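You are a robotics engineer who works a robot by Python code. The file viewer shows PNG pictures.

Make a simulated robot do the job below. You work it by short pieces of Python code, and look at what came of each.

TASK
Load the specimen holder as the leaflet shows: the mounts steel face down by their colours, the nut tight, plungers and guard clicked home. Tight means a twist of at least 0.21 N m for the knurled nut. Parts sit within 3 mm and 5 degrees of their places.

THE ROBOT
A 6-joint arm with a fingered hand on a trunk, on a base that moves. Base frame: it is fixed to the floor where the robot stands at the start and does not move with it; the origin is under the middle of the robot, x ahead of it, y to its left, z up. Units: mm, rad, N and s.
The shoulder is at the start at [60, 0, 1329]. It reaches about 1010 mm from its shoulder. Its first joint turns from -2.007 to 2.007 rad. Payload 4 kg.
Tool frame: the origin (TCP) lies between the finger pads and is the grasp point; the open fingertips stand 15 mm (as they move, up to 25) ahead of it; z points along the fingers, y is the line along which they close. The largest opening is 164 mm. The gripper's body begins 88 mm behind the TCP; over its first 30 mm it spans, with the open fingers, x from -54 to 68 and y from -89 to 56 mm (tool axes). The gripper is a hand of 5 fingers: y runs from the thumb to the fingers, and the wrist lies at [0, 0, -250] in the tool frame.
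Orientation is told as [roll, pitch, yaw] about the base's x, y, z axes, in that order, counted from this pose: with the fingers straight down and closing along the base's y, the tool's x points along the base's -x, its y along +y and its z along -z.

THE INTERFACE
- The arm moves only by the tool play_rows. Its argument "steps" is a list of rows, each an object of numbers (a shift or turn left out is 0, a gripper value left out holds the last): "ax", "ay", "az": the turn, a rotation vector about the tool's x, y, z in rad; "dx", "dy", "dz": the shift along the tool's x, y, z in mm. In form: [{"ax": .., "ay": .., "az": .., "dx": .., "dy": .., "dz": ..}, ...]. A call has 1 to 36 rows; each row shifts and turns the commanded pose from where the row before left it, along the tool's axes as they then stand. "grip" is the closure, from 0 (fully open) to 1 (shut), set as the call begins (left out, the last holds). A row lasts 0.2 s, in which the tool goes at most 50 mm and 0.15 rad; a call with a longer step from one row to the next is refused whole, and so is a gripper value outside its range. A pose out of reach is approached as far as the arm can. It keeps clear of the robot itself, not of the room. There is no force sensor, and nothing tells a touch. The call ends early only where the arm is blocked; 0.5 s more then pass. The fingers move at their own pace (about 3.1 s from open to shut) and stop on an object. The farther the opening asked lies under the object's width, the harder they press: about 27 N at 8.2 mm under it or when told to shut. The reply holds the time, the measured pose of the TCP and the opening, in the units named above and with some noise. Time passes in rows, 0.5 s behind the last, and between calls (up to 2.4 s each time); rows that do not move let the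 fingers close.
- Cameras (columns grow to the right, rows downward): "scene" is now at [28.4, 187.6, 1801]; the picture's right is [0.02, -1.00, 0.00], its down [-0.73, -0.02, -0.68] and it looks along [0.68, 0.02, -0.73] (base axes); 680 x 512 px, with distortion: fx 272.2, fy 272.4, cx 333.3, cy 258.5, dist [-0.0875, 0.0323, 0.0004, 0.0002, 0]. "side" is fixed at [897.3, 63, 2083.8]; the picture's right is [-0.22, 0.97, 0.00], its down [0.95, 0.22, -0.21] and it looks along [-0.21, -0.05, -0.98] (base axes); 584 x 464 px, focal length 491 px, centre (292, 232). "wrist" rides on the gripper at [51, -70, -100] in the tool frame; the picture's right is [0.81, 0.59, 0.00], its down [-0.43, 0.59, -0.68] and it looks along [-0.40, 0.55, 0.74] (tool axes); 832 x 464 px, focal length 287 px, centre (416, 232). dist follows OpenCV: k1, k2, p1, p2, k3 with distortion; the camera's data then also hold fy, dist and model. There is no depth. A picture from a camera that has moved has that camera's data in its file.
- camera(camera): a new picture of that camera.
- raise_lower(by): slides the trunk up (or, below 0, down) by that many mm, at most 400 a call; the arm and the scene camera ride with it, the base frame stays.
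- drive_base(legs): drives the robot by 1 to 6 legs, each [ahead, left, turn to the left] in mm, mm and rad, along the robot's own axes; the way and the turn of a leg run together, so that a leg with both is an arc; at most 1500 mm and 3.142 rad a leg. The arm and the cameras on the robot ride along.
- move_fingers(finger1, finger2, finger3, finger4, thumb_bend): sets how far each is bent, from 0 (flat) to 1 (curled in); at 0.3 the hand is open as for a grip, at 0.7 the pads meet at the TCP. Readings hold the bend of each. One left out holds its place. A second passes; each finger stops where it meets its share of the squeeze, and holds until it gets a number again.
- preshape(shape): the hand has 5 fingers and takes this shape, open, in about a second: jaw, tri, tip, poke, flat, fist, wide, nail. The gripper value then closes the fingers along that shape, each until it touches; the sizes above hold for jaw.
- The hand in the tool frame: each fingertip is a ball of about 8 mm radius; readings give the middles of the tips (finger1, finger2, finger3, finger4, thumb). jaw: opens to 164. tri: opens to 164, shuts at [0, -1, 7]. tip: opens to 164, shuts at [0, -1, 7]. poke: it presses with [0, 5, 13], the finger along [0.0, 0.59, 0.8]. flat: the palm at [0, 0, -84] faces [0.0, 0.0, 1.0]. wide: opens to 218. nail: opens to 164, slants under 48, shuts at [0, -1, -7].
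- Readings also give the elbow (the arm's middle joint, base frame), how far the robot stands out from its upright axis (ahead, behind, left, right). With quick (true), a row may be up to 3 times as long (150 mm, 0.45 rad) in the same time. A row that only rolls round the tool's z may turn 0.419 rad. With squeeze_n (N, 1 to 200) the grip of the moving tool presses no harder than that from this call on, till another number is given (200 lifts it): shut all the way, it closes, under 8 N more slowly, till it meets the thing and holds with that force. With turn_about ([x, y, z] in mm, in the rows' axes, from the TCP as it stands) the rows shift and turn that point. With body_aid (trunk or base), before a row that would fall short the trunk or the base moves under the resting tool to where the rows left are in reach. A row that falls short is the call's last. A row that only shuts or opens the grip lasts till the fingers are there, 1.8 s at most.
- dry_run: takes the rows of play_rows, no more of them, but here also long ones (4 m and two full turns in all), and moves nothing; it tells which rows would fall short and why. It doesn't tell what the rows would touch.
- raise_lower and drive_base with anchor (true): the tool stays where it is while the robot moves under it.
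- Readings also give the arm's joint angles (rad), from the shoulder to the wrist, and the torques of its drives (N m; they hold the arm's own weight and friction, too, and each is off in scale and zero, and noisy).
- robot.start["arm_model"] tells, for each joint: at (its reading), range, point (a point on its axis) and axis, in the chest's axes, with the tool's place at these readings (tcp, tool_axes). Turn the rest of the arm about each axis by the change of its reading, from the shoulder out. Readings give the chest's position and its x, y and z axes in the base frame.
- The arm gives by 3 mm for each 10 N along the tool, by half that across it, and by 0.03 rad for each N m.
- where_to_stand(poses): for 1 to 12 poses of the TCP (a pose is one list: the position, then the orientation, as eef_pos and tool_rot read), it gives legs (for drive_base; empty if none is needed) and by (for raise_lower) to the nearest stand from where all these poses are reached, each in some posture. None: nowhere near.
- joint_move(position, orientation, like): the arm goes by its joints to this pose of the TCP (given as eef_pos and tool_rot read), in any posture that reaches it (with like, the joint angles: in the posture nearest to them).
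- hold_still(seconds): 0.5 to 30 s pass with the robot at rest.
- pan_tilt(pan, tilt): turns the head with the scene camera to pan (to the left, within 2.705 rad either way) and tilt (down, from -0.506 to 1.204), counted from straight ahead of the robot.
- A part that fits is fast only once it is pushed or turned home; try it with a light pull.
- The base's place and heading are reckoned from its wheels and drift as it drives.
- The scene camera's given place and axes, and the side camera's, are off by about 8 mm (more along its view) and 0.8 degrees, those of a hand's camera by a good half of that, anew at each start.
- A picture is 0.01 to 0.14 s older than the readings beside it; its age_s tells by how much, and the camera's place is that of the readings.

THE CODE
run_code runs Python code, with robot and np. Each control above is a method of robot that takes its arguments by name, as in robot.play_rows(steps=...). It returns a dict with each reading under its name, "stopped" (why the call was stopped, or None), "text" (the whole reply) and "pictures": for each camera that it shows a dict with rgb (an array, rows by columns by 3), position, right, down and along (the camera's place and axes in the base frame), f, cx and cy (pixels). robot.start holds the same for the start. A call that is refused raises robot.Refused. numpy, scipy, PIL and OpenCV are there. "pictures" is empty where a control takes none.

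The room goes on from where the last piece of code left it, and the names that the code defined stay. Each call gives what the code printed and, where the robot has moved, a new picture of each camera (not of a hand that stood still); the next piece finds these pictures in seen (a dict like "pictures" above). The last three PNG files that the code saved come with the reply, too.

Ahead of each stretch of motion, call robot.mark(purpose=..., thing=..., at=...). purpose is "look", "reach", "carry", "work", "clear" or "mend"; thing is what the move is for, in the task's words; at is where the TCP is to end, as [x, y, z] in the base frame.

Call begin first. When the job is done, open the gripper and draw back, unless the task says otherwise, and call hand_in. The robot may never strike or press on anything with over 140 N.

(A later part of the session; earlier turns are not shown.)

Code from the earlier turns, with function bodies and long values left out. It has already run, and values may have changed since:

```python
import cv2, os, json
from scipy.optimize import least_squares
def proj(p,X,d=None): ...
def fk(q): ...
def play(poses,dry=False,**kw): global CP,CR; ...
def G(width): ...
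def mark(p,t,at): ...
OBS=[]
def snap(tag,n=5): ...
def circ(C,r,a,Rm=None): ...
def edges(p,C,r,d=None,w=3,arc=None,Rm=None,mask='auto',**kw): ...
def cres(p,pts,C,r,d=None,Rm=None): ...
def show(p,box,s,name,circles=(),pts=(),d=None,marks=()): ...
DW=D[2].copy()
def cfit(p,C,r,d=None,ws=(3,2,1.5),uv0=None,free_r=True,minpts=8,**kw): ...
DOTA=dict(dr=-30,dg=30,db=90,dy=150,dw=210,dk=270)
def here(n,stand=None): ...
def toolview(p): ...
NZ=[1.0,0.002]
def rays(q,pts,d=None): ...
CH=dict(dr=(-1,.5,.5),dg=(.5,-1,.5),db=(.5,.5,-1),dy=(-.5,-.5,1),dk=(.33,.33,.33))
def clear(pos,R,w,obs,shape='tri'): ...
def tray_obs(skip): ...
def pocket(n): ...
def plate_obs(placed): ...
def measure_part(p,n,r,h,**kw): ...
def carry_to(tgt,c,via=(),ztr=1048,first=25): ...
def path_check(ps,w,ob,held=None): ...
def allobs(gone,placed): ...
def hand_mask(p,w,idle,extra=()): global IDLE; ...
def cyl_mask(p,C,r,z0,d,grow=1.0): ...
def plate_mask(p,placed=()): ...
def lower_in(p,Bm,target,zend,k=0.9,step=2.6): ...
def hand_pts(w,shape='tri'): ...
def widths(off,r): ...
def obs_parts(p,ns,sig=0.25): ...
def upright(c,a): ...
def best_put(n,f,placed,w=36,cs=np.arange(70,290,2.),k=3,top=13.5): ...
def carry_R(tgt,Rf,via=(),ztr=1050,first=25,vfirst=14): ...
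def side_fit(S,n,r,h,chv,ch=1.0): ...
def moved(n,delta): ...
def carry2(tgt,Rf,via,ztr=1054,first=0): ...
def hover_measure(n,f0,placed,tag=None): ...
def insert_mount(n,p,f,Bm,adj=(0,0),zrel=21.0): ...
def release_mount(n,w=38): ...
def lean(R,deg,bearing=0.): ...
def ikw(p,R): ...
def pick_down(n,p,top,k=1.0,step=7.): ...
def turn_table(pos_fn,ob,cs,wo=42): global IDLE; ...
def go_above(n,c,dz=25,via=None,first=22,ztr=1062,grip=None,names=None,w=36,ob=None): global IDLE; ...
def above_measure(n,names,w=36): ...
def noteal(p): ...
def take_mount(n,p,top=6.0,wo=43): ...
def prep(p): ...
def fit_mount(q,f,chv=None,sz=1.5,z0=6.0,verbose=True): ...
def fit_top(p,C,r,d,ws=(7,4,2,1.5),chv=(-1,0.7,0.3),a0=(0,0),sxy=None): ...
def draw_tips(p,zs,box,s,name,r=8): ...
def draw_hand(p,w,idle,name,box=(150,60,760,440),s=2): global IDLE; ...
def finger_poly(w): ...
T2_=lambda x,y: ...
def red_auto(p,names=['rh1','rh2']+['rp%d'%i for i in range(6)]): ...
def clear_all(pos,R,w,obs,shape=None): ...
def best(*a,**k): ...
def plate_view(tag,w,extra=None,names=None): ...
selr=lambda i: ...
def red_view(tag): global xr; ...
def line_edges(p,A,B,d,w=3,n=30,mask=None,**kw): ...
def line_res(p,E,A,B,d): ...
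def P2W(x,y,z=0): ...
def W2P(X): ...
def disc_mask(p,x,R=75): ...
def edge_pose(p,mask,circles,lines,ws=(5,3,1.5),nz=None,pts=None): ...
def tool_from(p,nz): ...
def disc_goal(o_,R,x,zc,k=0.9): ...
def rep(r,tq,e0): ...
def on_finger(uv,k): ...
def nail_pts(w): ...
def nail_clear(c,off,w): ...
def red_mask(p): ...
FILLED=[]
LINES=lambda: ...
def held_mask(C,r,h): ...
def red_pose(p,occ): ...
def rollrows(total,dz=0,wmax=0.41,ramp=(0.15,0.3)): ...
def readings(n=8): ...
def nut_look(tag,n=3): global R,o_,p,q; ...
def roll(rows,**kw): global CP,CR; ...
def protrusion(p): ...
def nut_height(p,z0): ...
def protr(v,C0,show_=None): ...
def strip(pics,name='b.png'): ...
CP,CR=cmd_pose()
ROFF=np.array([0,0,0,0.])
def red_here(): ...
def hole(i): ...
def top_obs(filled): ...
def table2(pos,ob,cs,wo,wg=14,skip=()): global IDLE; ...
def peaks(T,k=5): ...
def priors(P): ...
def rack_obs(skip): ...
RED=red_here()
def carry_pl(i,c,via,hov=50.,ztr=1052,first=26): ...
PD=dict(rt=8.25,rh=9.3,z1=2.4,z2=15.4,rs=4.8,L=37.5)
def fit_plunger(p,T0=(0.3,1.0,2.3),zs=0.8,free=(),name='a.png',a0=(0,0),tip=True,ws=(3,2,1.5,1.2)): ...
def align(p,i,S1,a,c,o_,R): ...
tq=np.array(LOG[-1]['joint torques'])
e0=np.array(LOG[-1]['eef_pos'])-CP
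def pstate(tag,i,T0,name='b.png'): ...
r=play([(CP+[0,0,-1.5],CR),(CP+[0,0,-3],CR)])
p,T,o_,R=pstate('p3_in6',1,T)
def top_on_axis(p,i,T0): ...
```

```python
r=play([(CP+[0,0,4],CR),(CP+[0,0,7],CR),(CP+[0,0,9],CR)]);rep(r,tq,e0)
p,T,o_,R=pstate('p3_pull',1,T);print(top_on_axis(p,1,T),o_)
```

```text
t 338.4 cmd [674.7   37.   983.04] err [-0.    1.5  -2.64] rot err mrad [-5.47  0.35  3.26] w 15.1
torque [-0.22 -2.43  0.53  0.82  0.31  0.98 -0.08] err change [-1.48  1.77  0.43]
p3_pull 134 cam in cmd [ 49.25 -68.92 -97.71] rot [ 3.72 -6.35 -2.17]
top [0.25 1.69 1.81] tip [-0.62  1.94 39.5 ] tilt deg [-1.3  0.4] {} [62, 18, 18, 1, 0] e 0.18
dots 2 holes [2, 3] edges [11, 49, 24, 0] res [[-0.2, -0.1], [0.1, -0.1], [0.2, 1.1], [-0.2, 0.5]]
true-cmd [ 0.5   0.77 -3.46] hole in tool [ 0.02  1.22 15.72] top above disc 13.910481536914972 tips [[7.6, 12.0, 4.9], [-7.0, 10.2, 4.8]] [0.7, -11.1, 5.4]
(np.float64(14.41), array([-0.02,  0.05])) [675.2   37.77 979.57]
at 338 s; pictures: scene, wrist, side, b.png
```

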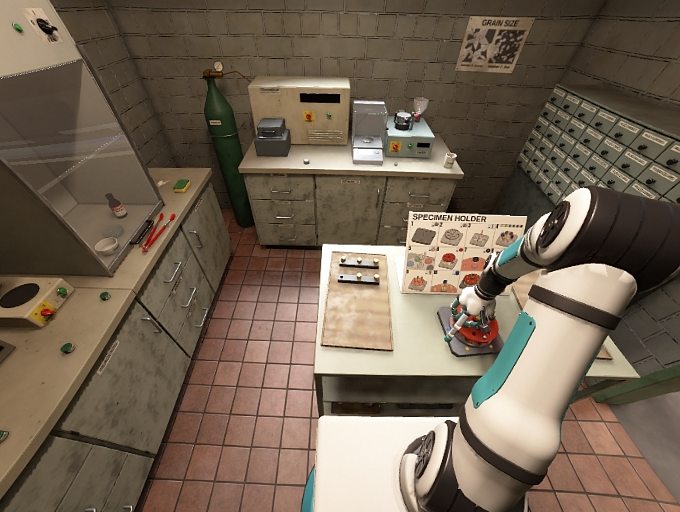

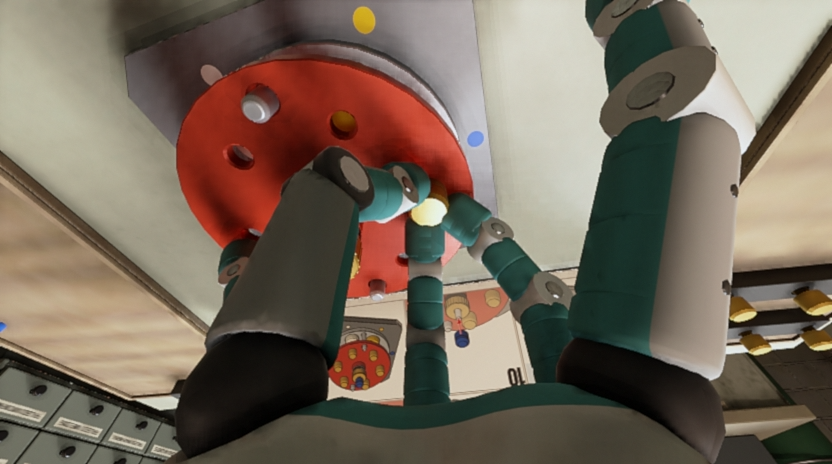

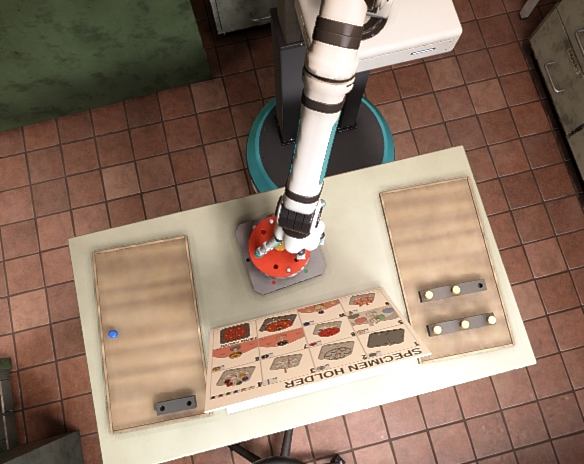

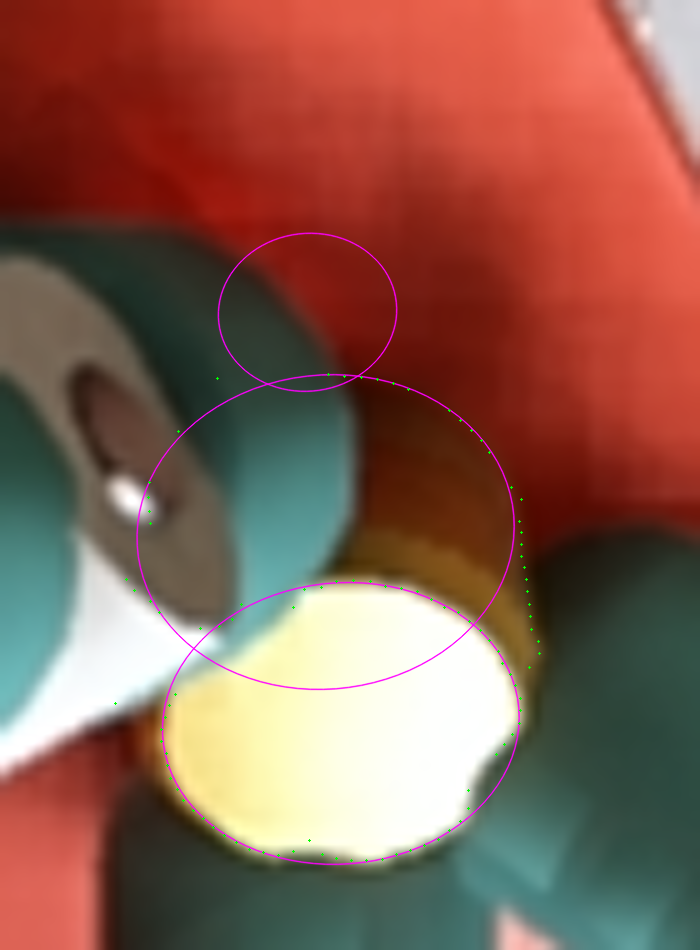

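```python
r=play([(CP+[0,0,1],CR),(CP+[0,0,2],CR)]);rep(r,tq,e0)
p,T,o_,R=pstate('p3_pull2',1,T);print(top_on_axis(p,1,T),o_)
```

```text
t 339.3 cmd [674.7   37.   985.04] err [-0.    1.3  -0.94] rot err mrad [-5.47  0.35  3.26] w 15.0
torque [ 0.45  0.21  0.73  0.8   0.13  0.13 -0.04] err change [-1.48  1.57  2.13]
p3_pull2 135 cam in cmd [ 50.55 -68.11 -99.06] rot [ 4.44 -5.69 -1.25]
top [0.48 1.   1.86] tip [-0.85  2.04 39.52] tilt deg [-2.   1.6] {} [66, 19, 16, 0, 0] e 0.18
dots 2 holes [2, 3] edges [10, 50, 24, 0] res [[-0.2, -0.1], [-0.0, -0.1], [0.6, 1.3], [-0.1, 0.3]]
true-cmd [ 0.19  1.55 -0.94] hole in tool [-0.84  0.8  20.22] top above disc 18.388673740735385 tips [[7.5, 11.7, 4.1], [-7.0, 10.2, 4.8]] [0.3, -11.9, 5.7]
(np.float64(18.08), array([-0.27,  0.67])) [674.89  38.55 984.1 ]
at 339 s; pictures: scene, wrist, side, b.png
```

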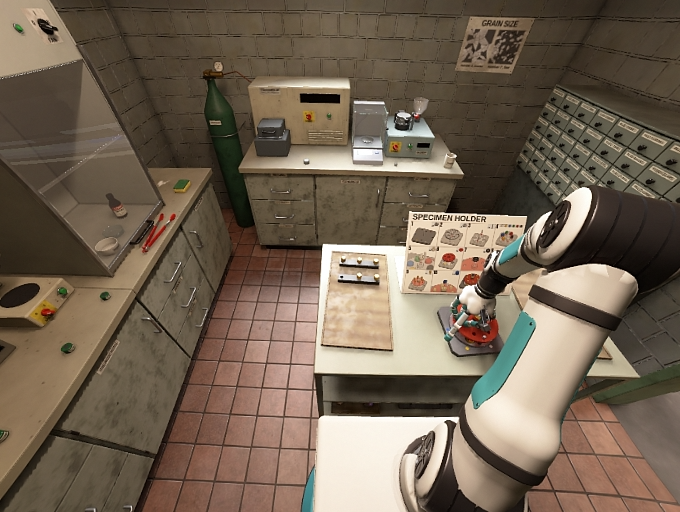

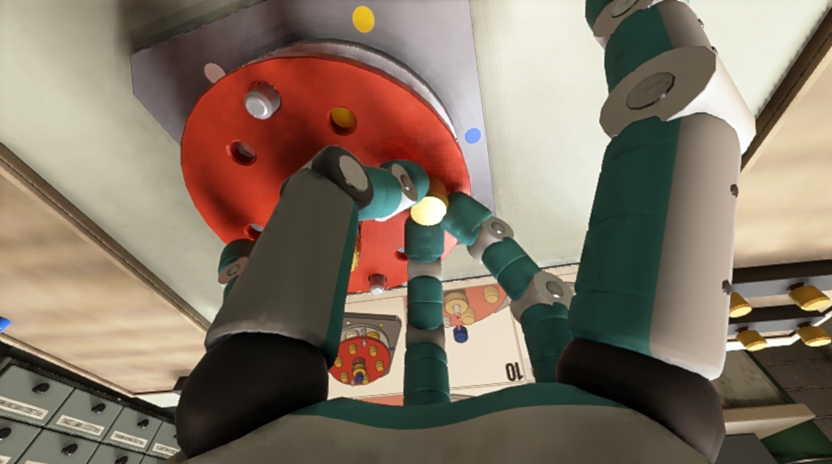

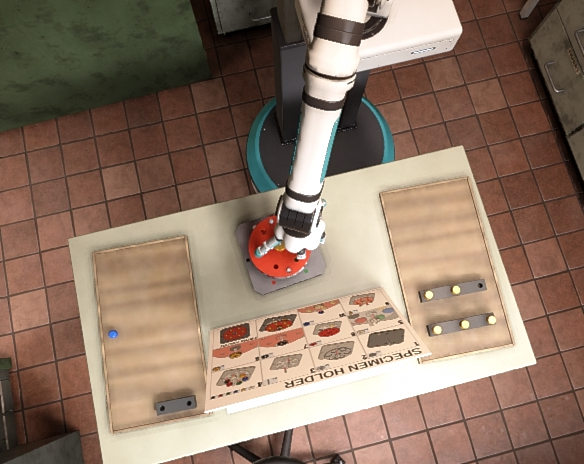

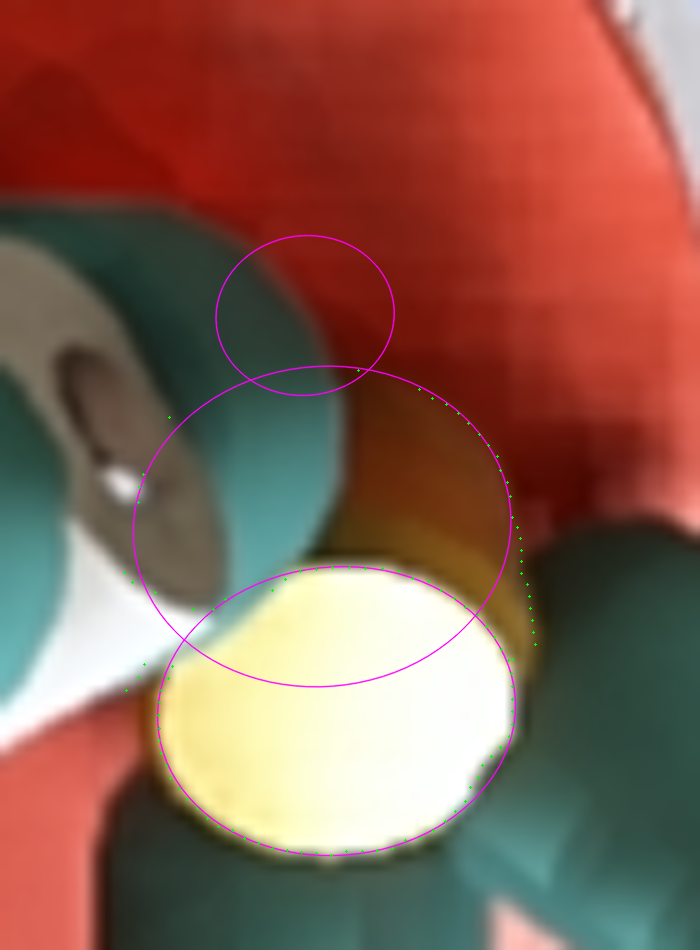

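```python
mark('work','plunger',hole(1)+[0,0,15.5])
P0=CP.copy();P0[:2]+=[0,-0.3]
r=play([(np.r_[P0[:2],z],CR) for z in (982,979,976.5,974.5)]);rep(r,tq,e0)
p,T,o_,R=pstate('p3_home',1,T);print(top_on_axis(p,1,T),o_)
for IDLE in (0,0.28): print(clear_all(o_,R,26,top_obs([])))
IDLE=0
```

```text
t 340.6 cmd [674.7  36.7 974.5] err [0.3 0.7 3.7] rot err mrad [-8.28  0.01  1.31] w 15.4
torque [ 0.04  4.71  0.54  2.05  0.25 -0.71 -0.14] err change [-1.18  0.97  6.77]
p3_home 136 cam in cmd [  51.03  -68.01 -105.49] rot [ 6.76 -7.94 -1.42]
top [0.37 1.38 1.64] tip [-0.15  2.23 39.33] tilt deg [-0.8  1.3] {} [66, 20, 14, 0, 0] e 0.16
dots 2 holes [2, 3] edges [10, 48, 19, 0] res [[-0.2, -0.1], [0.1, -0.1], [0.4, 1.2], [-0.1, 0.3]]
true-cmd [0.41 1.21 4.25] hole in tool [-0.08  1.22 14.88] top above disc 13.249313046087423 tips [[7.5, 11.7, 4.1], [-7.0, 10.2, 4.8]] [0.3, -11.9, 5.7]
(np.float64(13.38), array([-0.06,  0.16])) [675.11  37.91 978.75]
{'leaf': 129.9, 'stud': 22.9, 'nut': 21.4, 'disc': -1.9, 'hA': 32.2, 'hB': 34.7}
{'leaf': 129.9, 'stud': 13.8, 'nut': 8.3, 'disc': -2.8, 'hA': 32.2, 'hB': 34.7}
at 341 s; pictures: scene, wrist, side, b.png
```

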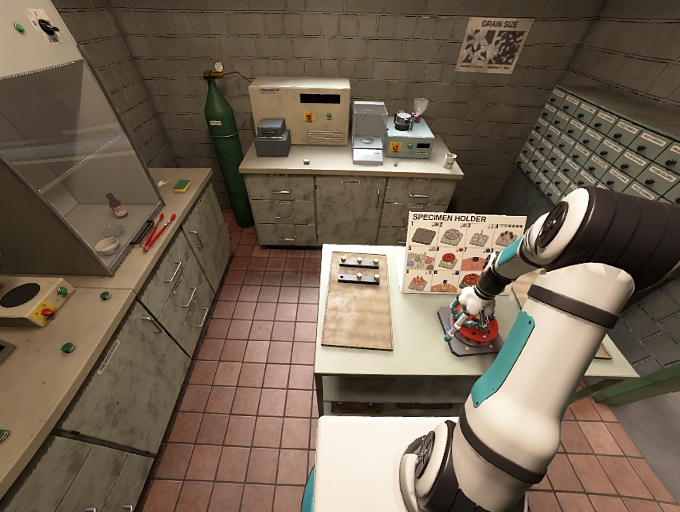

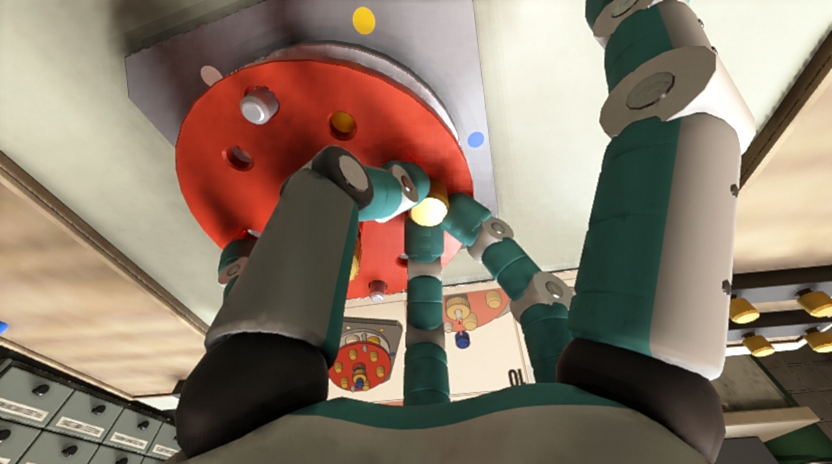

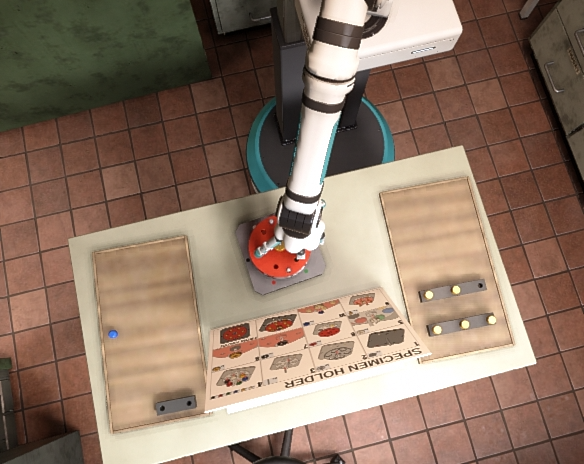

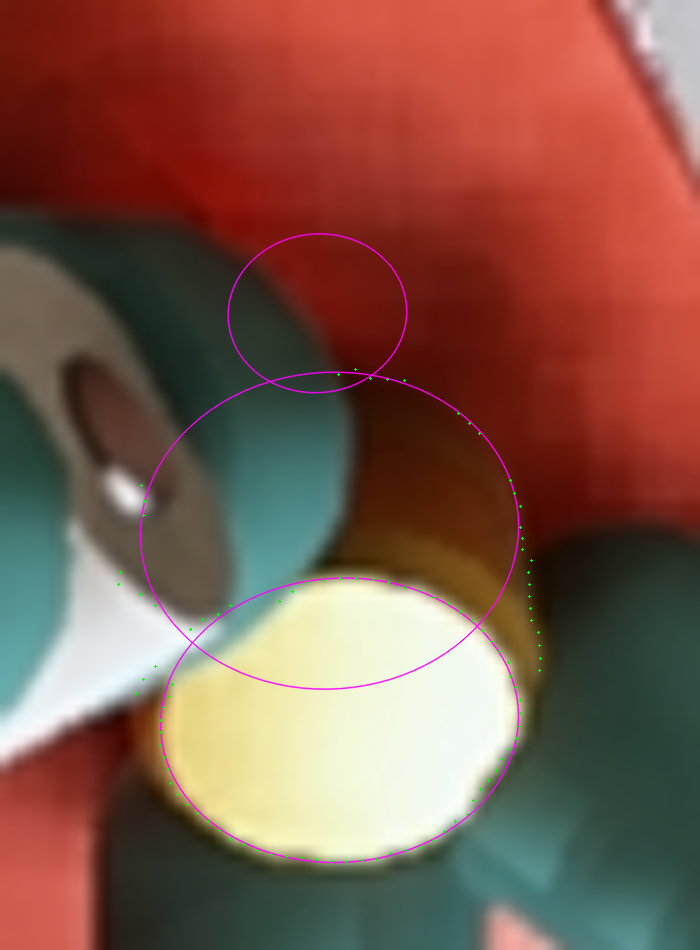

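```python
r=play([(np.r_[CP[:2],z],CR) for z in (978,981,982.3)]);rep(r,tq,e0)
p,T,o_,R=pstate('p3_pull3',1,T);print(top_on_axis(p,1,T),o_)
```

```text
t 341.7 cmd [674.7  36.7 982.3] err [ 1.2  1.5 -1.7] rot err mrad [-7.05  1.57  4.32] w 14.7
torque [-0.49  0.19  0.13 -0.15  0.12  0.15 -0.04] err change [-0.28  1.77  1.37]
p3_pull3 137 cam in cmd [ 51.26 -67.03 -98.87] rot [ 3.73 -5.87 -0.33]
top [0.46 0.53 1.7 ] tip [-0.19  1.93 39.37] tilt deg [-1.   2.1] {} [66, 19, 10, 0, 0] e 0.14
dots 0 holes [2, 3] edges [9, 50, 24, 0] res [[0.1, 0.5], [-0.3, -0.0]]
true-cmd [ 0.84  1.92 -0.7 ] hole in tool [-0.28  0.3  17.73] top above disc 16.039481073961724 tips [[7.5, 11.7, 4.1], [-7.0, 10.2, 4.8]] [0.3, -11.9, 5.7]
(np.float64(16.11), array([-0.13,  0.33])) [675.54  38.62 981.6 ]
at 342 s; pictures: scene, wrist, side, b.png
```

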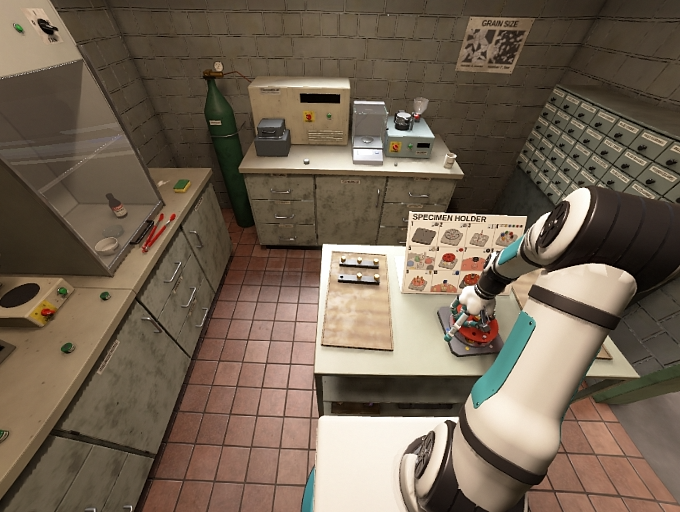

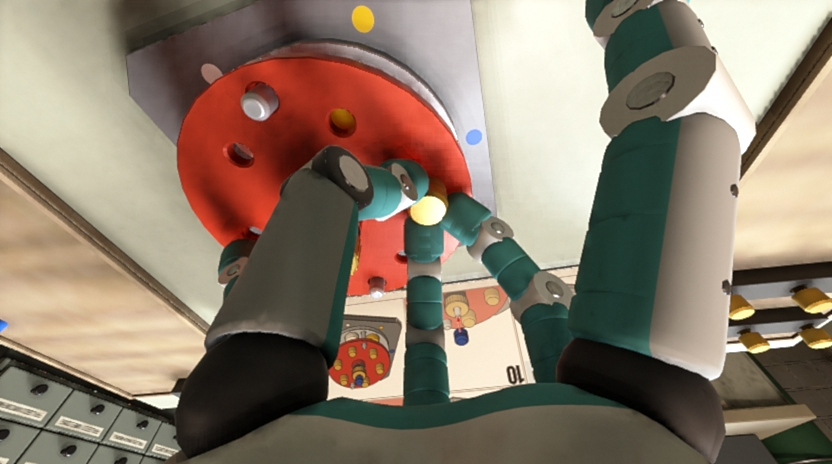

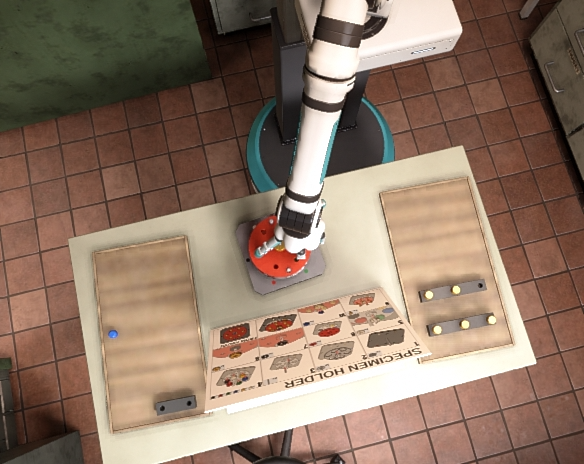

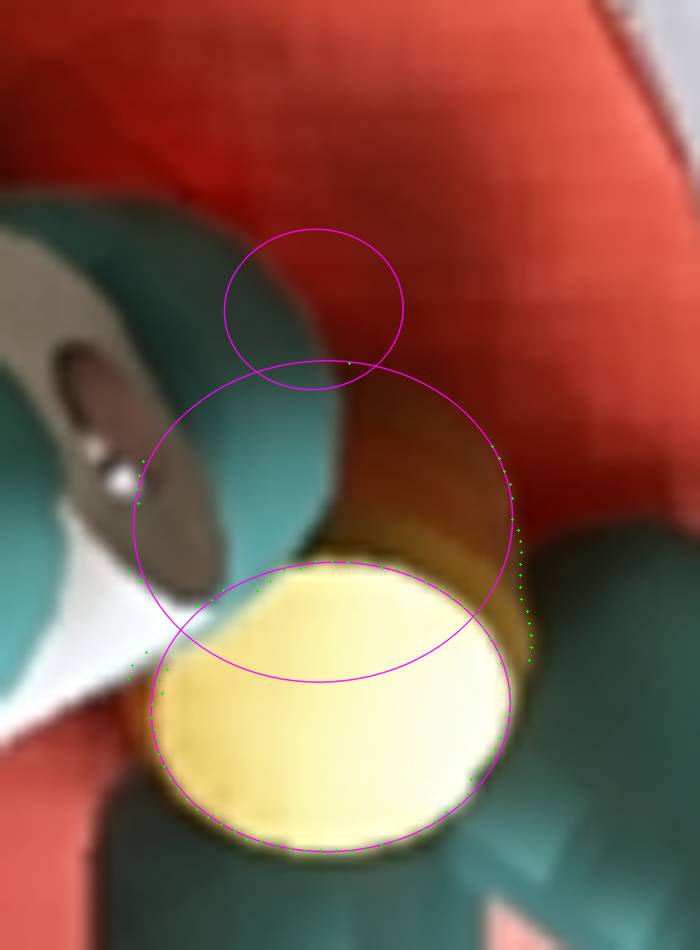

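```python
mark('mend','plunger',hole(1)+[0,0,18])
t=CP+[-0.2,-0.9,0.6]
r=play([(CP,CR),(t,CR)],grip=G(26));rep(r,tq,e0)
p=snap('p3_free');occ=hand_mask(p,26,r['bend'][0]);p['occ']=occ
T,S,a=fit_plunger(p,T0=(0.5,1.2,3.6),name='b.png',tip=False)
o_,R=red_pose(p,occ|held_mask(T,9.5,40));print('true-cmd',o_-CP,'hole in tool',R.T@(hole(1)-o_),top_on_axis(p,1,T),r['bend'])
```

```text
t 343.4 cmd [674.5  35.8 982.9] err [-0.   2.8 -1.8] rot err mrad [-7.05  1.57  4.32] w 25.7
torque [-0.24  0.06  0.37  0.27 -0.01  0.18  0.02] err change [-1.48  3.07  1.27]
p3_free 138 cam in cmd [ 51.21 -66.75 -98.36] rot [ 3.09 -8.27 -0.63]
top [0.51 1.46 2.52] tip [-0.7   1.23 40.2 ] tilt deg [-1.8 -0.4] {} [69, 25, 12, 5, 0] e 0.14
dots 2 holes [] edges [10, 47, 22, 1] res [[-0.1, 0.0], [-0.0, -0.0]]
true-cmd [-0.28  2.07 -2.16] hole in tool [-0.79  1.7  16.87] (np.float64(13.44), array([-0.25,  0.62])) [0.03, 0.64, 0.64, 0.0, 0.64]
at 343 s; pictures: scene, wrist, side, b.png
```

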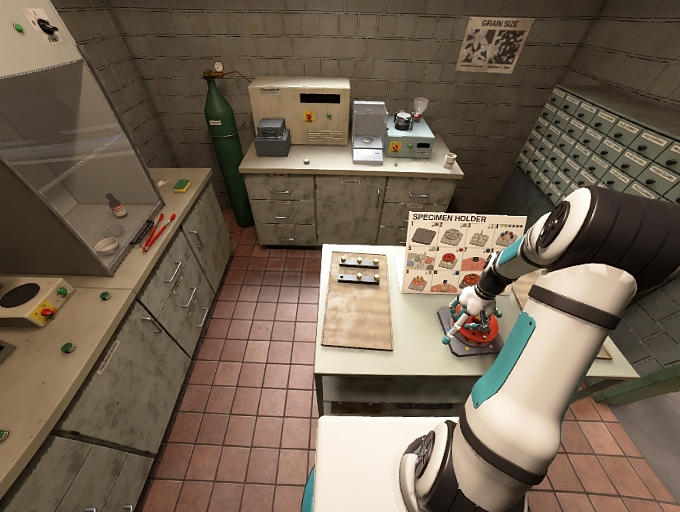

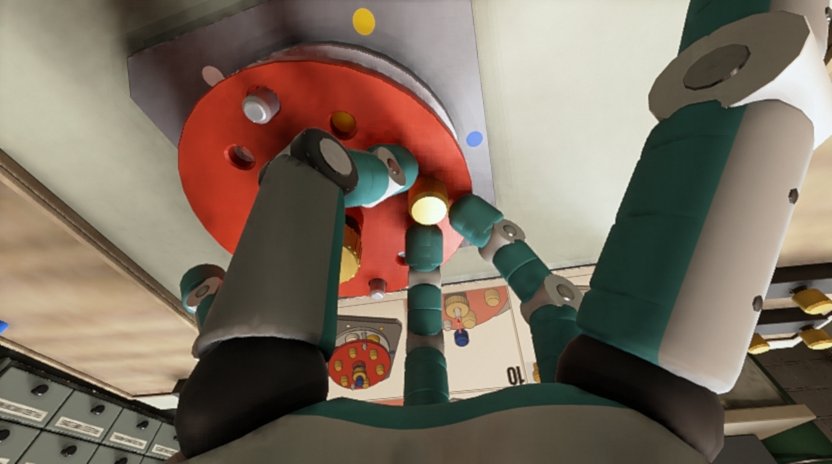

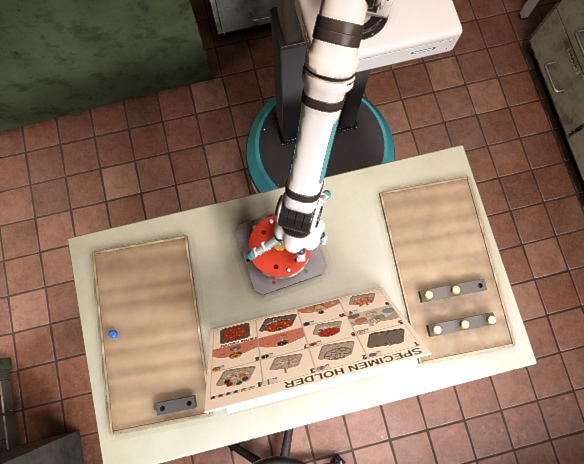

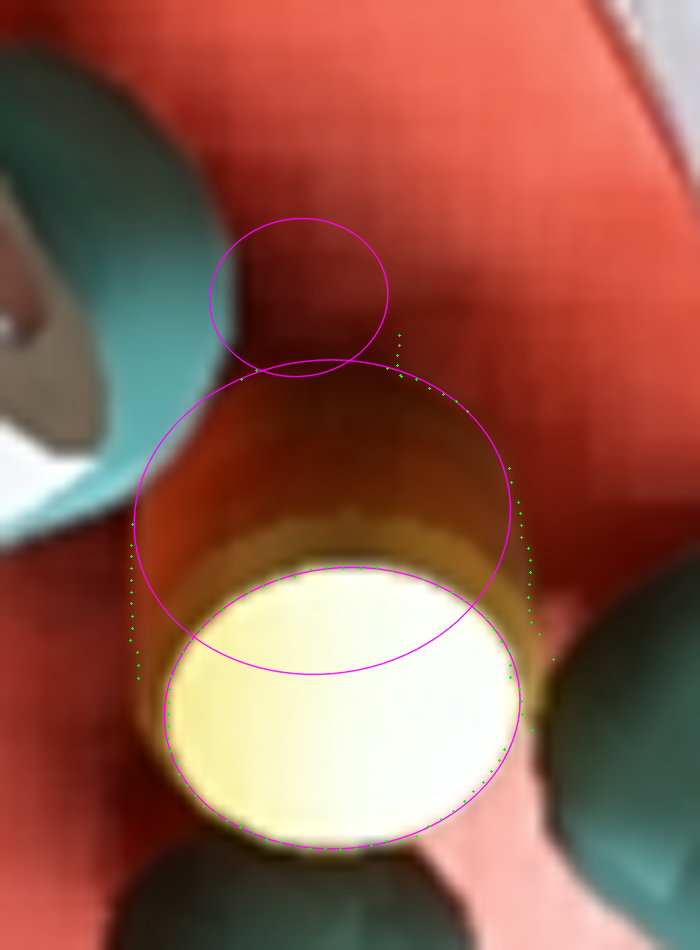

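```python
t=CP+[0,0,1.0]
r=play([(t,CR)]*3,grip=1.0);rep(r,tq,e0)
p,T,o_,R=pstate('p3_re',1,(0.5,1.2,3.5),'a.png');print(top_on_axis(p,1,T),o_)
```

```text
t 344.5 cmd [674.5  35.8 983.9] err [ 0.6  0.5 -1.2] rot err mrad [-7.05  1.57  4.32] w 16.2
torque [-0.08 -0.03  0.49  0.81  0.13  0.1  -0.09] err change [-0.88  0.77  1.87]
p3_re 139 cam in cmd [ 48.51 -68.58 -98.27] rot [ 4.91 -5.74 -3.96]
top [0.61 2.23 3.56] tip [-0.24  1.75 41.25] tilt deg [-1.3 -0.7] {} [70, 18, 13, 2, 0] e 0.14
dots 2 holes [2] edges [11, 50, 23, 0] res [[-0.1, -0.0], [0.1, -0.2], [0.4, 1.3]]
true-cmd [ 0.4   1.52 -2.29] hole in tool [-0.02  1.76 17.75] top above disc 14.208532495254076 tips [[8.3, 14.7, 6.0], [-8.4, 11.2, 5.6]] [-0.5, -12.9, 6.3]
(np.float64(14.53), array([-0.14,  0.34])) [674.9   37.32 981.61]
at 344 s; pictures: scene, wrist, side, a.png
```

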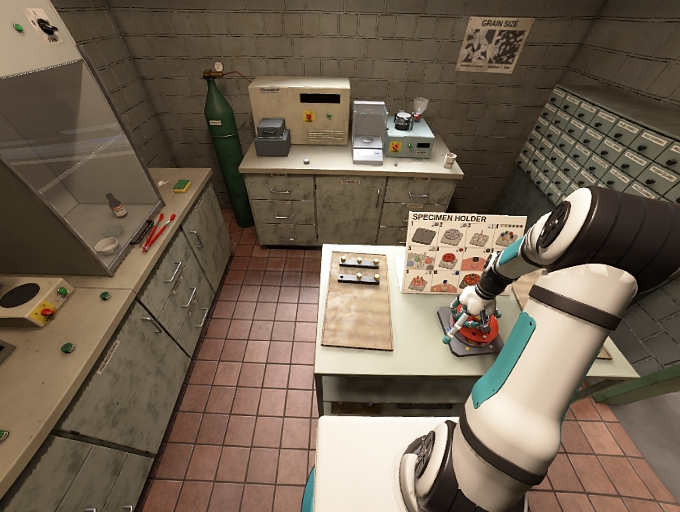

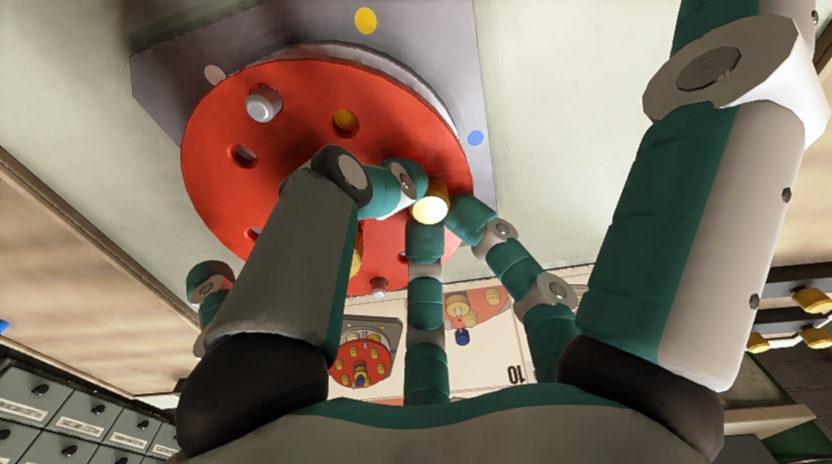

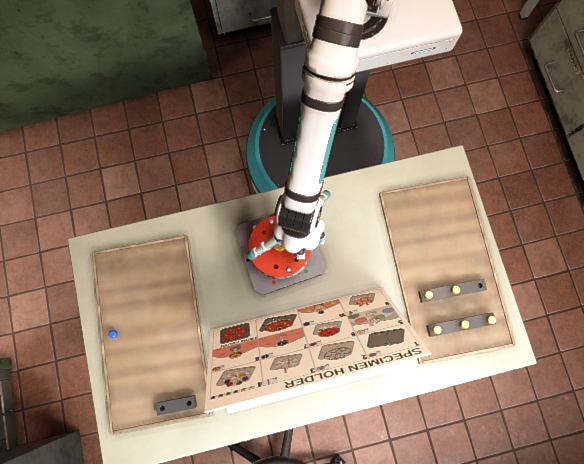

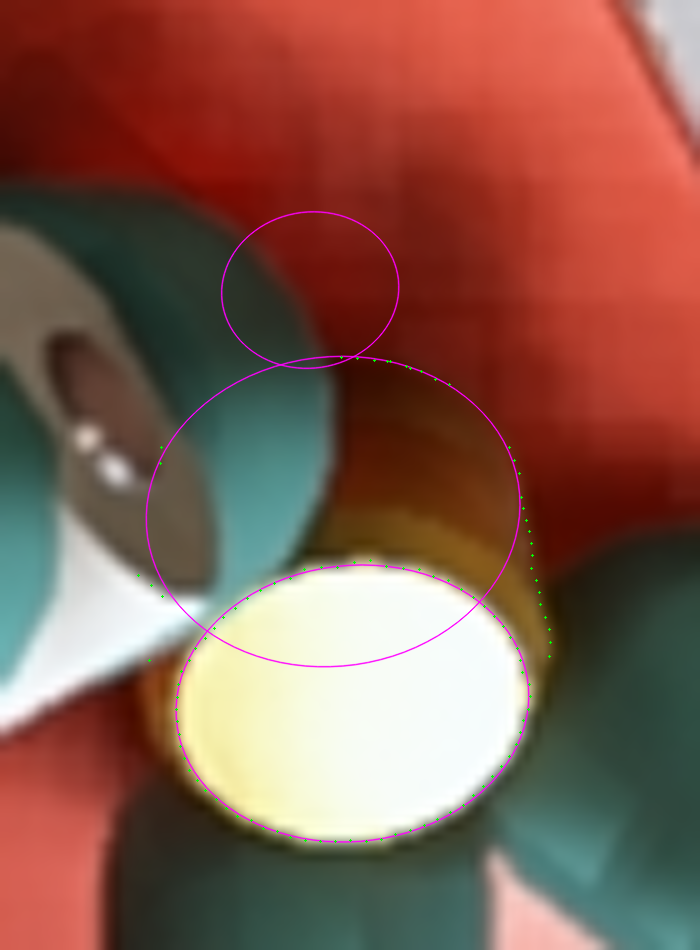

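```python
mark('work','plunger',hole(1)+[0,0,17.5])
r=play([(np.r_[CP[:2],z],CR) for z in (987.5,991,988,985,982.5,980,978,976.5)]);rep(r,tq,e0)
p,T,o_,R=pstate('p3_home2',1,T,'a.png');print(top_on_axis(p,1,T),o_)
```

```text
t 346.6 cmd [674.5  35.8 976.5] err [2.8 0.4 3.9] rot err mrad [-2.77 -4.3   2.11] w 13.9
torque [ 0.48  4.77  0.41  3.   -0.18  0.   -0.06] err change [1.32 0.67 6.97]
p3_home2 140 cam in cmd [  50.57  -68.51 -102.7 ] rot [-0.2  -7.64 -1.98]
top [1.38 2.17 2.98] tip [ 0.79  2.82 40.67] tilt deg [-0.9  1. ] {} [33, 17, 22, 0, 0] e 0.17
dots 2 holes [2, 3] edges [10, 49, 26, 0] res [[-0.2, 0.1], [-0.1, -0.2], [1.3, 1.8], [0.0, -0.2]]
true-cmd [1.04 0.92 3.05] hole in tool [ 0.98  1.79 15.72] top above disc 12.74586201958823 tips [[8.3, 11.2, 4.8], [-6.6, 8.5, 3.9]] [-0.6, -9.3, 3.8]
(np.float64(12.97), array([-0.08,  0.2 ])) [675.54  36.71 979.55]
at 347 s; pictures: scene, wrist, side, a.png
```

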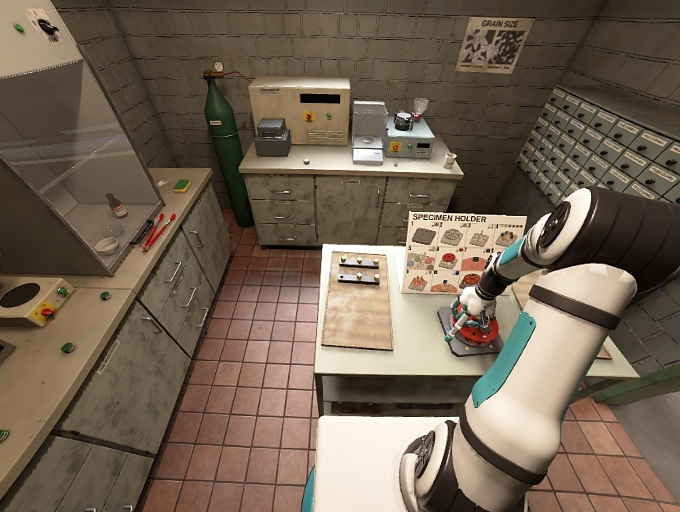

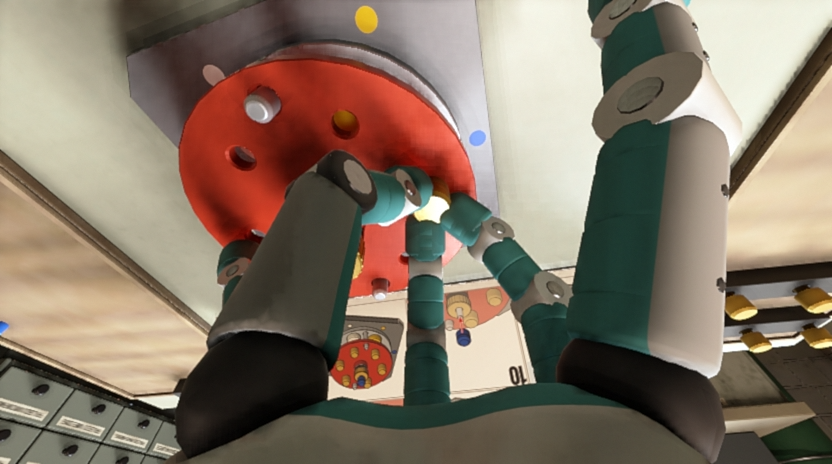

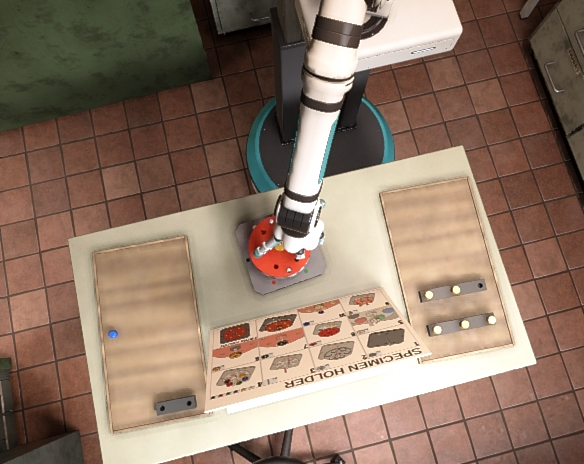

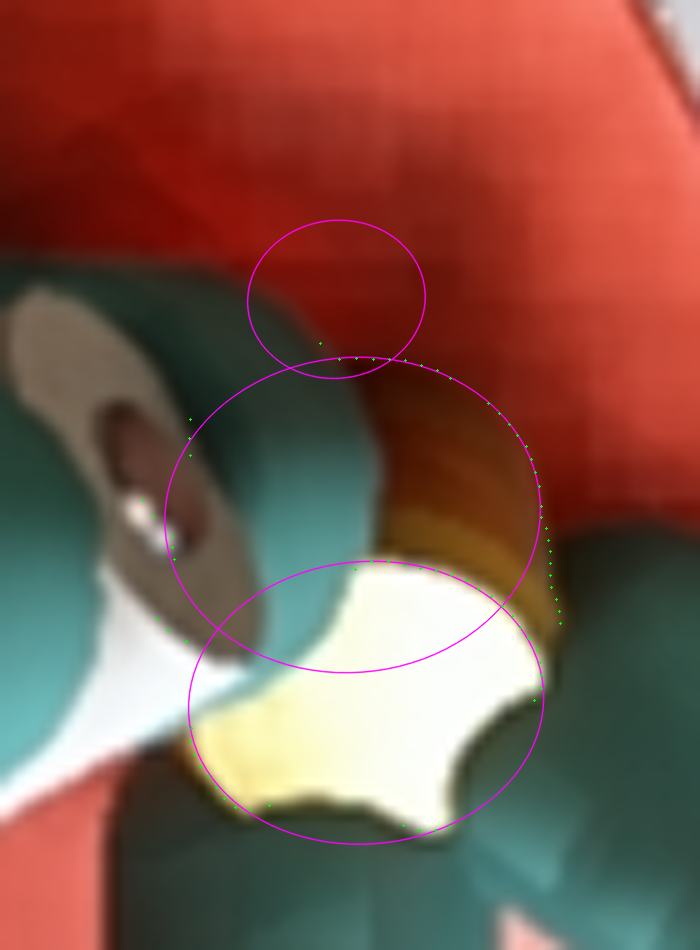

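```python
print(DOTA,CH,ROFF)
print(here('hA'),here('hB'))
p=OBS[-1];show(p,(160,0,520,310),3,'a.png',[(hole(i),6.3) for i in range(6)]+[(RED[:3],73)]+[(np.r_[here(k)[:2],RED[2]+10],3.35) for k in ('hA','hB')],d=DW+p['nz'])
```

```text
{'dr': -30, 'dg': 30, 'db': 90, 'dy': 150, 'dw': 210, 'dk': 270} {'dr': (-1, 0.5, 0.5), 'dg': (0.5, -1, 0.5), 'db': (0.5, 0.5, -1), 'dy': (-0.5, -0.5, 1), 'dk': (0.33, 0.33, 0.33)} [0. 0. 0. 0.]
[650.05 -35.47 919.67] [753.72  28.59 919.67]
at 347 s; pictures: a.png
```

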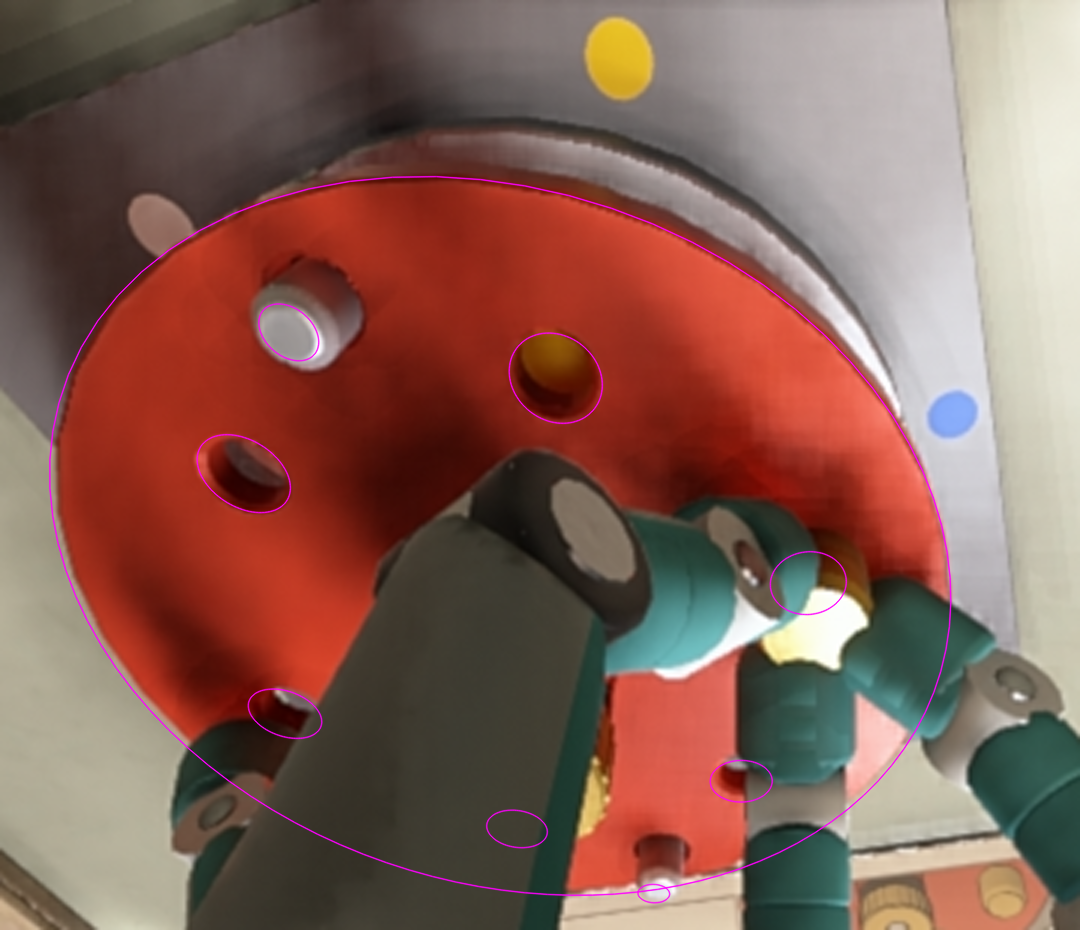

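```python
def teal_mask(p,dil=2):
    im=p['rgb'].astype(float);m=(im[...,1]>im[...,0]+4)&(im[...,2]>im[...,0]-2)&(im[...,0]<170)
    return cv2.dilate(m.astype(np.uint8),np.ones((2*dil+1,2*dil+1),np.uint8))>0
RG=dict(rim=np.r_[RED[:3]-[0,0,0.6],72.6],hA=np.r_[here('hA')[:2],RED[2]+10],hB=np.r_[here('hB')[:2],RED[2]+10])
def rfeat(p,held=True):
    d=DW+p['nz'];occ=p['occ']|teal_mask(p)|(held_mask((0.5,1.5,2),9.5,16) if held else False)
    for i in FILLED:
        m=np.zeros((464,832),np.uint8);P_=np.vstack([proj(p,circ(hole(i)+[0,0,z],11,np.linspace(0,6.28,30)),d) for z in (0,15)]).astype(np.int32);cv2.fillConvexPoly(m,cv2.convexHull(P_),1);occ=occ|(m>0)
    F={}
    F['rim']=edges(p,RG['rim'][:3],RG['rim'][3],d,w=3,arc=(58,180),mask=occ,ch=(-1,0.5,0.5),sign=1,minc=12)
    for k in ('hA','hB'):
        uv=proj(p,RG[k],d)[0]
        if not(5<uv[0]<827 and 5<uv[1]<400) or occ[int(uv[1]),int(uv[0])]: continue
        g=cfit(p,RG[k],3.35,d=d,mask=occ,free_r=False,ws=(2,1.2,1.2),sign=-1)
        if g and g[4]<0.3: F[k]=np.array(g[2])
    mk=occ|red_mask(p)
    for k in DOTA:
        X=here(k);uv=proj(p,circ(X,5,np.linspace(0,6.28,16)),d).astype(int)
        if uv.min()<2 or uv[:,0].max()>829 or uv[:,1].max()>400 or mk[uv[:,1],uv[:,0]].mean()>0.7: continue
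        g=cfit(p,X,5.0,d=d,mask=occ,free_r=False,ws=(3,1.5,1.2),ch=CH.get(k),sign=1 if k in CH else (-1 if k=='dw' else 0))
        if g and g[4]<0.3: F[k]=np.array(g[2])
    F['lines']=[line_edges(p,A,B,d,w=1.5,n=60,mask=mk) for A,B in LINES()]
    return F
def rres(p,F,nz,G_):
    d=DW+nz;rr=[np.arcsinh(cres(p,F['rim'],G_['rim'][:3],G_['rim'][3],d)/0.3)/np.sqrt(max(len(F['rim']),1)/12)]
    rr+=[np.arcsinh(line_res(p,E,A,B,d)/0.4)/np.sqrt(max(len(E),1)/3) for E,(A,B) in zip(F['lines'],LINES())]
    for k,uv in F.items():
        if k in('hA','hB'): rr.append((proj(p,G_[k],d)[0]-uv)/0.25)
        elif k in DOTA: rr.append((proj(p,here(k),d)[0]-uv)/0.25)
    return np.concatenate(rr+[nz[:3]/NZ[0],nz[3:]/NZ[1]])
PS=OBS[127:];FS=[rfeat(p) for p in PS]
print([(p['tag'],len(F['rim']),[k for k in F if k not in('rim','lines')]) for p,F in zip(PS,FS)])
def unp(x): return dict(rim=x[:4],hA=x[4:7],hB=x[7:10])
x0=np.r_[RG['rim'],RG['hA'],RG['hB'],np.concatenate([p['nz'] for p in PS])]
def allres(x):
    G_=unp(x);return np.concatenate([rres(p,F,x[10+6*i:16+6*i],G_) for i,(p,F) in enumerate(zip(PS,FS))]+[(x[:10]-x0[:10])/np.array([1,1,2,2,.7,.7,2,.7,.7,2])])
s=least_squares(allres,x0,x_scale=np.r_[np.ones(10),np.tile([1,1,1,.002,.002,.002],len(PS))],loss='soft_l1')
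print(unp(s.x),RED)
def top_uv(p,T0):
    q=toolview(p);prep(q);g=cfit(q,np.array(T0,float),PD['rt'],mask=teal_mask(p,1),sign=-1,ws=(3,2,1.5,1.2),free_r=False);return np.array(g[2]),len(g[3]),g[4]
def on_axis(p,uv,H):
    c,V=rays(p,np.array([uv]),DW+p['nz']);v=V[0];t=(H[:2]-c[:2])@v[:2]/(v[:2]@v[:2]);X=c+t*v
    return round(X[2]-H[2],2),np.round((X-H)[:2],2)
for i,p in enumerate(PS):
    p['nz']=s.x[10+6*i:16+6*i].copy();uv,n,e=top_uv(p,(0.6,1.6,2.2))
    print(p['tag'],on_axis(p,uv,hole(1)),uv.round(2),n,'cmd z',p['CP'][2].round(1),'true-cmd',tool_from(p,p['nz'])[0]-p['CP'],p['read']['joint torques'])
```

```text
[('p3_hover', 60, ['hA', 'dw']), ('p3_in', 57, ['hA', 'hB', 'dy', 'dw']), ('p3_in2', 59, ['hA', 'hB', 'dy', 'dw']), ('p3_in3', 58, ['hA', 'hB', 'dy', 'dw']), ('p3_in4', 59, ['hA', 'hB', 'dy', 'dw']), ('p3_in5', 59, ['hA', 'hB', 'dy', 'dw']), ('p3_in6', 58, ['hB', 'dy', 'dw']), ('p3_pull', 58, ['hB', 'dy', 'dw']), ('p3_pull2', 57, ['hB', 'dy', 'dw']), ('p3_home', 58, ['hB', 'dy', 'dw']), ('p3_pull3', 57, ['hA', 'hB', 'dy', 'dw']), ('p3_free', 60, ['hB', 'dy', 'dw']), ('p3_re', 59, ['hB', 'dy', 'dw']), ('p3_home2', 56, ['hB', 'dy', 'dw'])]
{'rim': array([701.47,  -3.15, 963.05,  72.82]), 'hA': array([649.59, -34.93, 974.19]), 'hB': array([753.56,  29.57, 973.08])} [701.89  -3.44 963.87   0.55]
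p3_hover (np.float64(47.08), array([-0.62,  1.68])) [429.26 211.9 ] 58 cmd z 1013.9 true-cmd [ 0.05  0.63 -2.3 ] [1.51, -19.49, 0.3, -7.89, -0.06, 0.07, 0.05]
p3_in (np.float64(27.21), array([-0.08,  0.21])) [429.66 211.65] 45 cmd z 995.0 true-cmd [ 0.08  0.42 -1.18] [1.93, -18.84, 0.53, -6.81, -0.22, 0.27, 0.04]
p3_in2 (np.float64(20.02), array([-0.09,  0.22])) [429.68 211.09] 46 cmd z 988.0 true-cmd [ 0.26  0.47 -1.18] [1.83, -19.18, 0.91, -6.69, -0.19, 0.27, 0.1]
p3_in3 (np.float64(16.37), array([-0.12,  0.3 ])) [429.7  211.73] 53 cmd z 983.0 true-cmd [ 0.34  0.62 -0.47] [1.45, -18.59, 1.31, -7.64, -0.13, 0.26, 0.1]
p3_in4 (np.float64(13.93), array([ 0.01, -0.02])) [429.57 212.03] 52 cmd z 980.0 true-cmd [ 0.66  0.45 -0.42] [1.87, -18.62, 0.99, -6.64, -0.05, 0.28, 0.1]
p3_in5 (np.float64(14.07), array([-0.03,  0.08])) [429.53 213.41] 48 cmd z 977.0 true-cmd [0.56 0.62 1.75] [2.05, -16.13, 1.19, -4.25, -0.17, 0.63, 0.03]
p3_in6 (np.float64(14.24), array([-0.08,  0.2 ])) [429.43 213.32] 46 cmd z 974.0 true-cmd [0.77 0.89 4.63] [0.53, -13.61, 0.77, -4.21, 0.19, 0.25, 0.07]
p3_pull (np.float64(14.13), array([-0.  ,  0.01])) [428.95 212.69] 52 cmd z 983.0 true-cmd [ 0.34  0.7  -3.4 ] [1.29, -21.92, 0.83, -7.07, 0.25, 1.05, -0.03]
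p3_pull2 (np.float64(18.05), array([-0.27,  0.68])) [428.61 211.92] 53 cmd z 985.0 true-cmd [-0.    1.47 -0.84] [1.96, -19.28, 1.03, -7.09, 0.07, 0.2, 0.01]
p3_home (np.float64(13.1), array([-0.03,  0.08])) [428.8 212.5] 50 cmd z 974.5 true-cmd [0.27 1.12 4.29] [1.55, -14.78, 0.84, -5.84, 0.19, -0.64, -0.09]
p3_pull3 (np.float64(15.35), array([-0.16,  0.4 ])) [428.19 211.63] 54 cmd z 982.3 true-cmd [ 0.35  1.79 -1.  ] [1.02, -19.3, 0.43, -8.04, 0.06, 0.22, 0.01]
p3_free (np.float64(13.43), array([-0.25,  0.62])) [429.27 211.42] 69 cmd z 982.9 true-cmd [-0.27  2.07 -2.19] [1.27, -19.43, 0.67, -7.62, -0.07, 0.25, 0.07]
p3_re (np.float64(14.43), array([-0.06,  0.15])) [430.06 210.87] 57 cmd z 983.9 true-cmd [ 0.3   1.32 -2.14] [1.43, -19.52, 0.79, -7.08, 0.07, 0.17, -0.04]
p3_home2 (np.float64(12.73), array([-0.,  0.])) [431.34 210.61] 30 cmd z 976.5 true-cmd [0.82 0.71 3.3 ] [1.99, -14.72, 0.71, -4.89, -0.24, 0.07, -0.01]
at 347 s; pictures: none, as the robot has not moved
```

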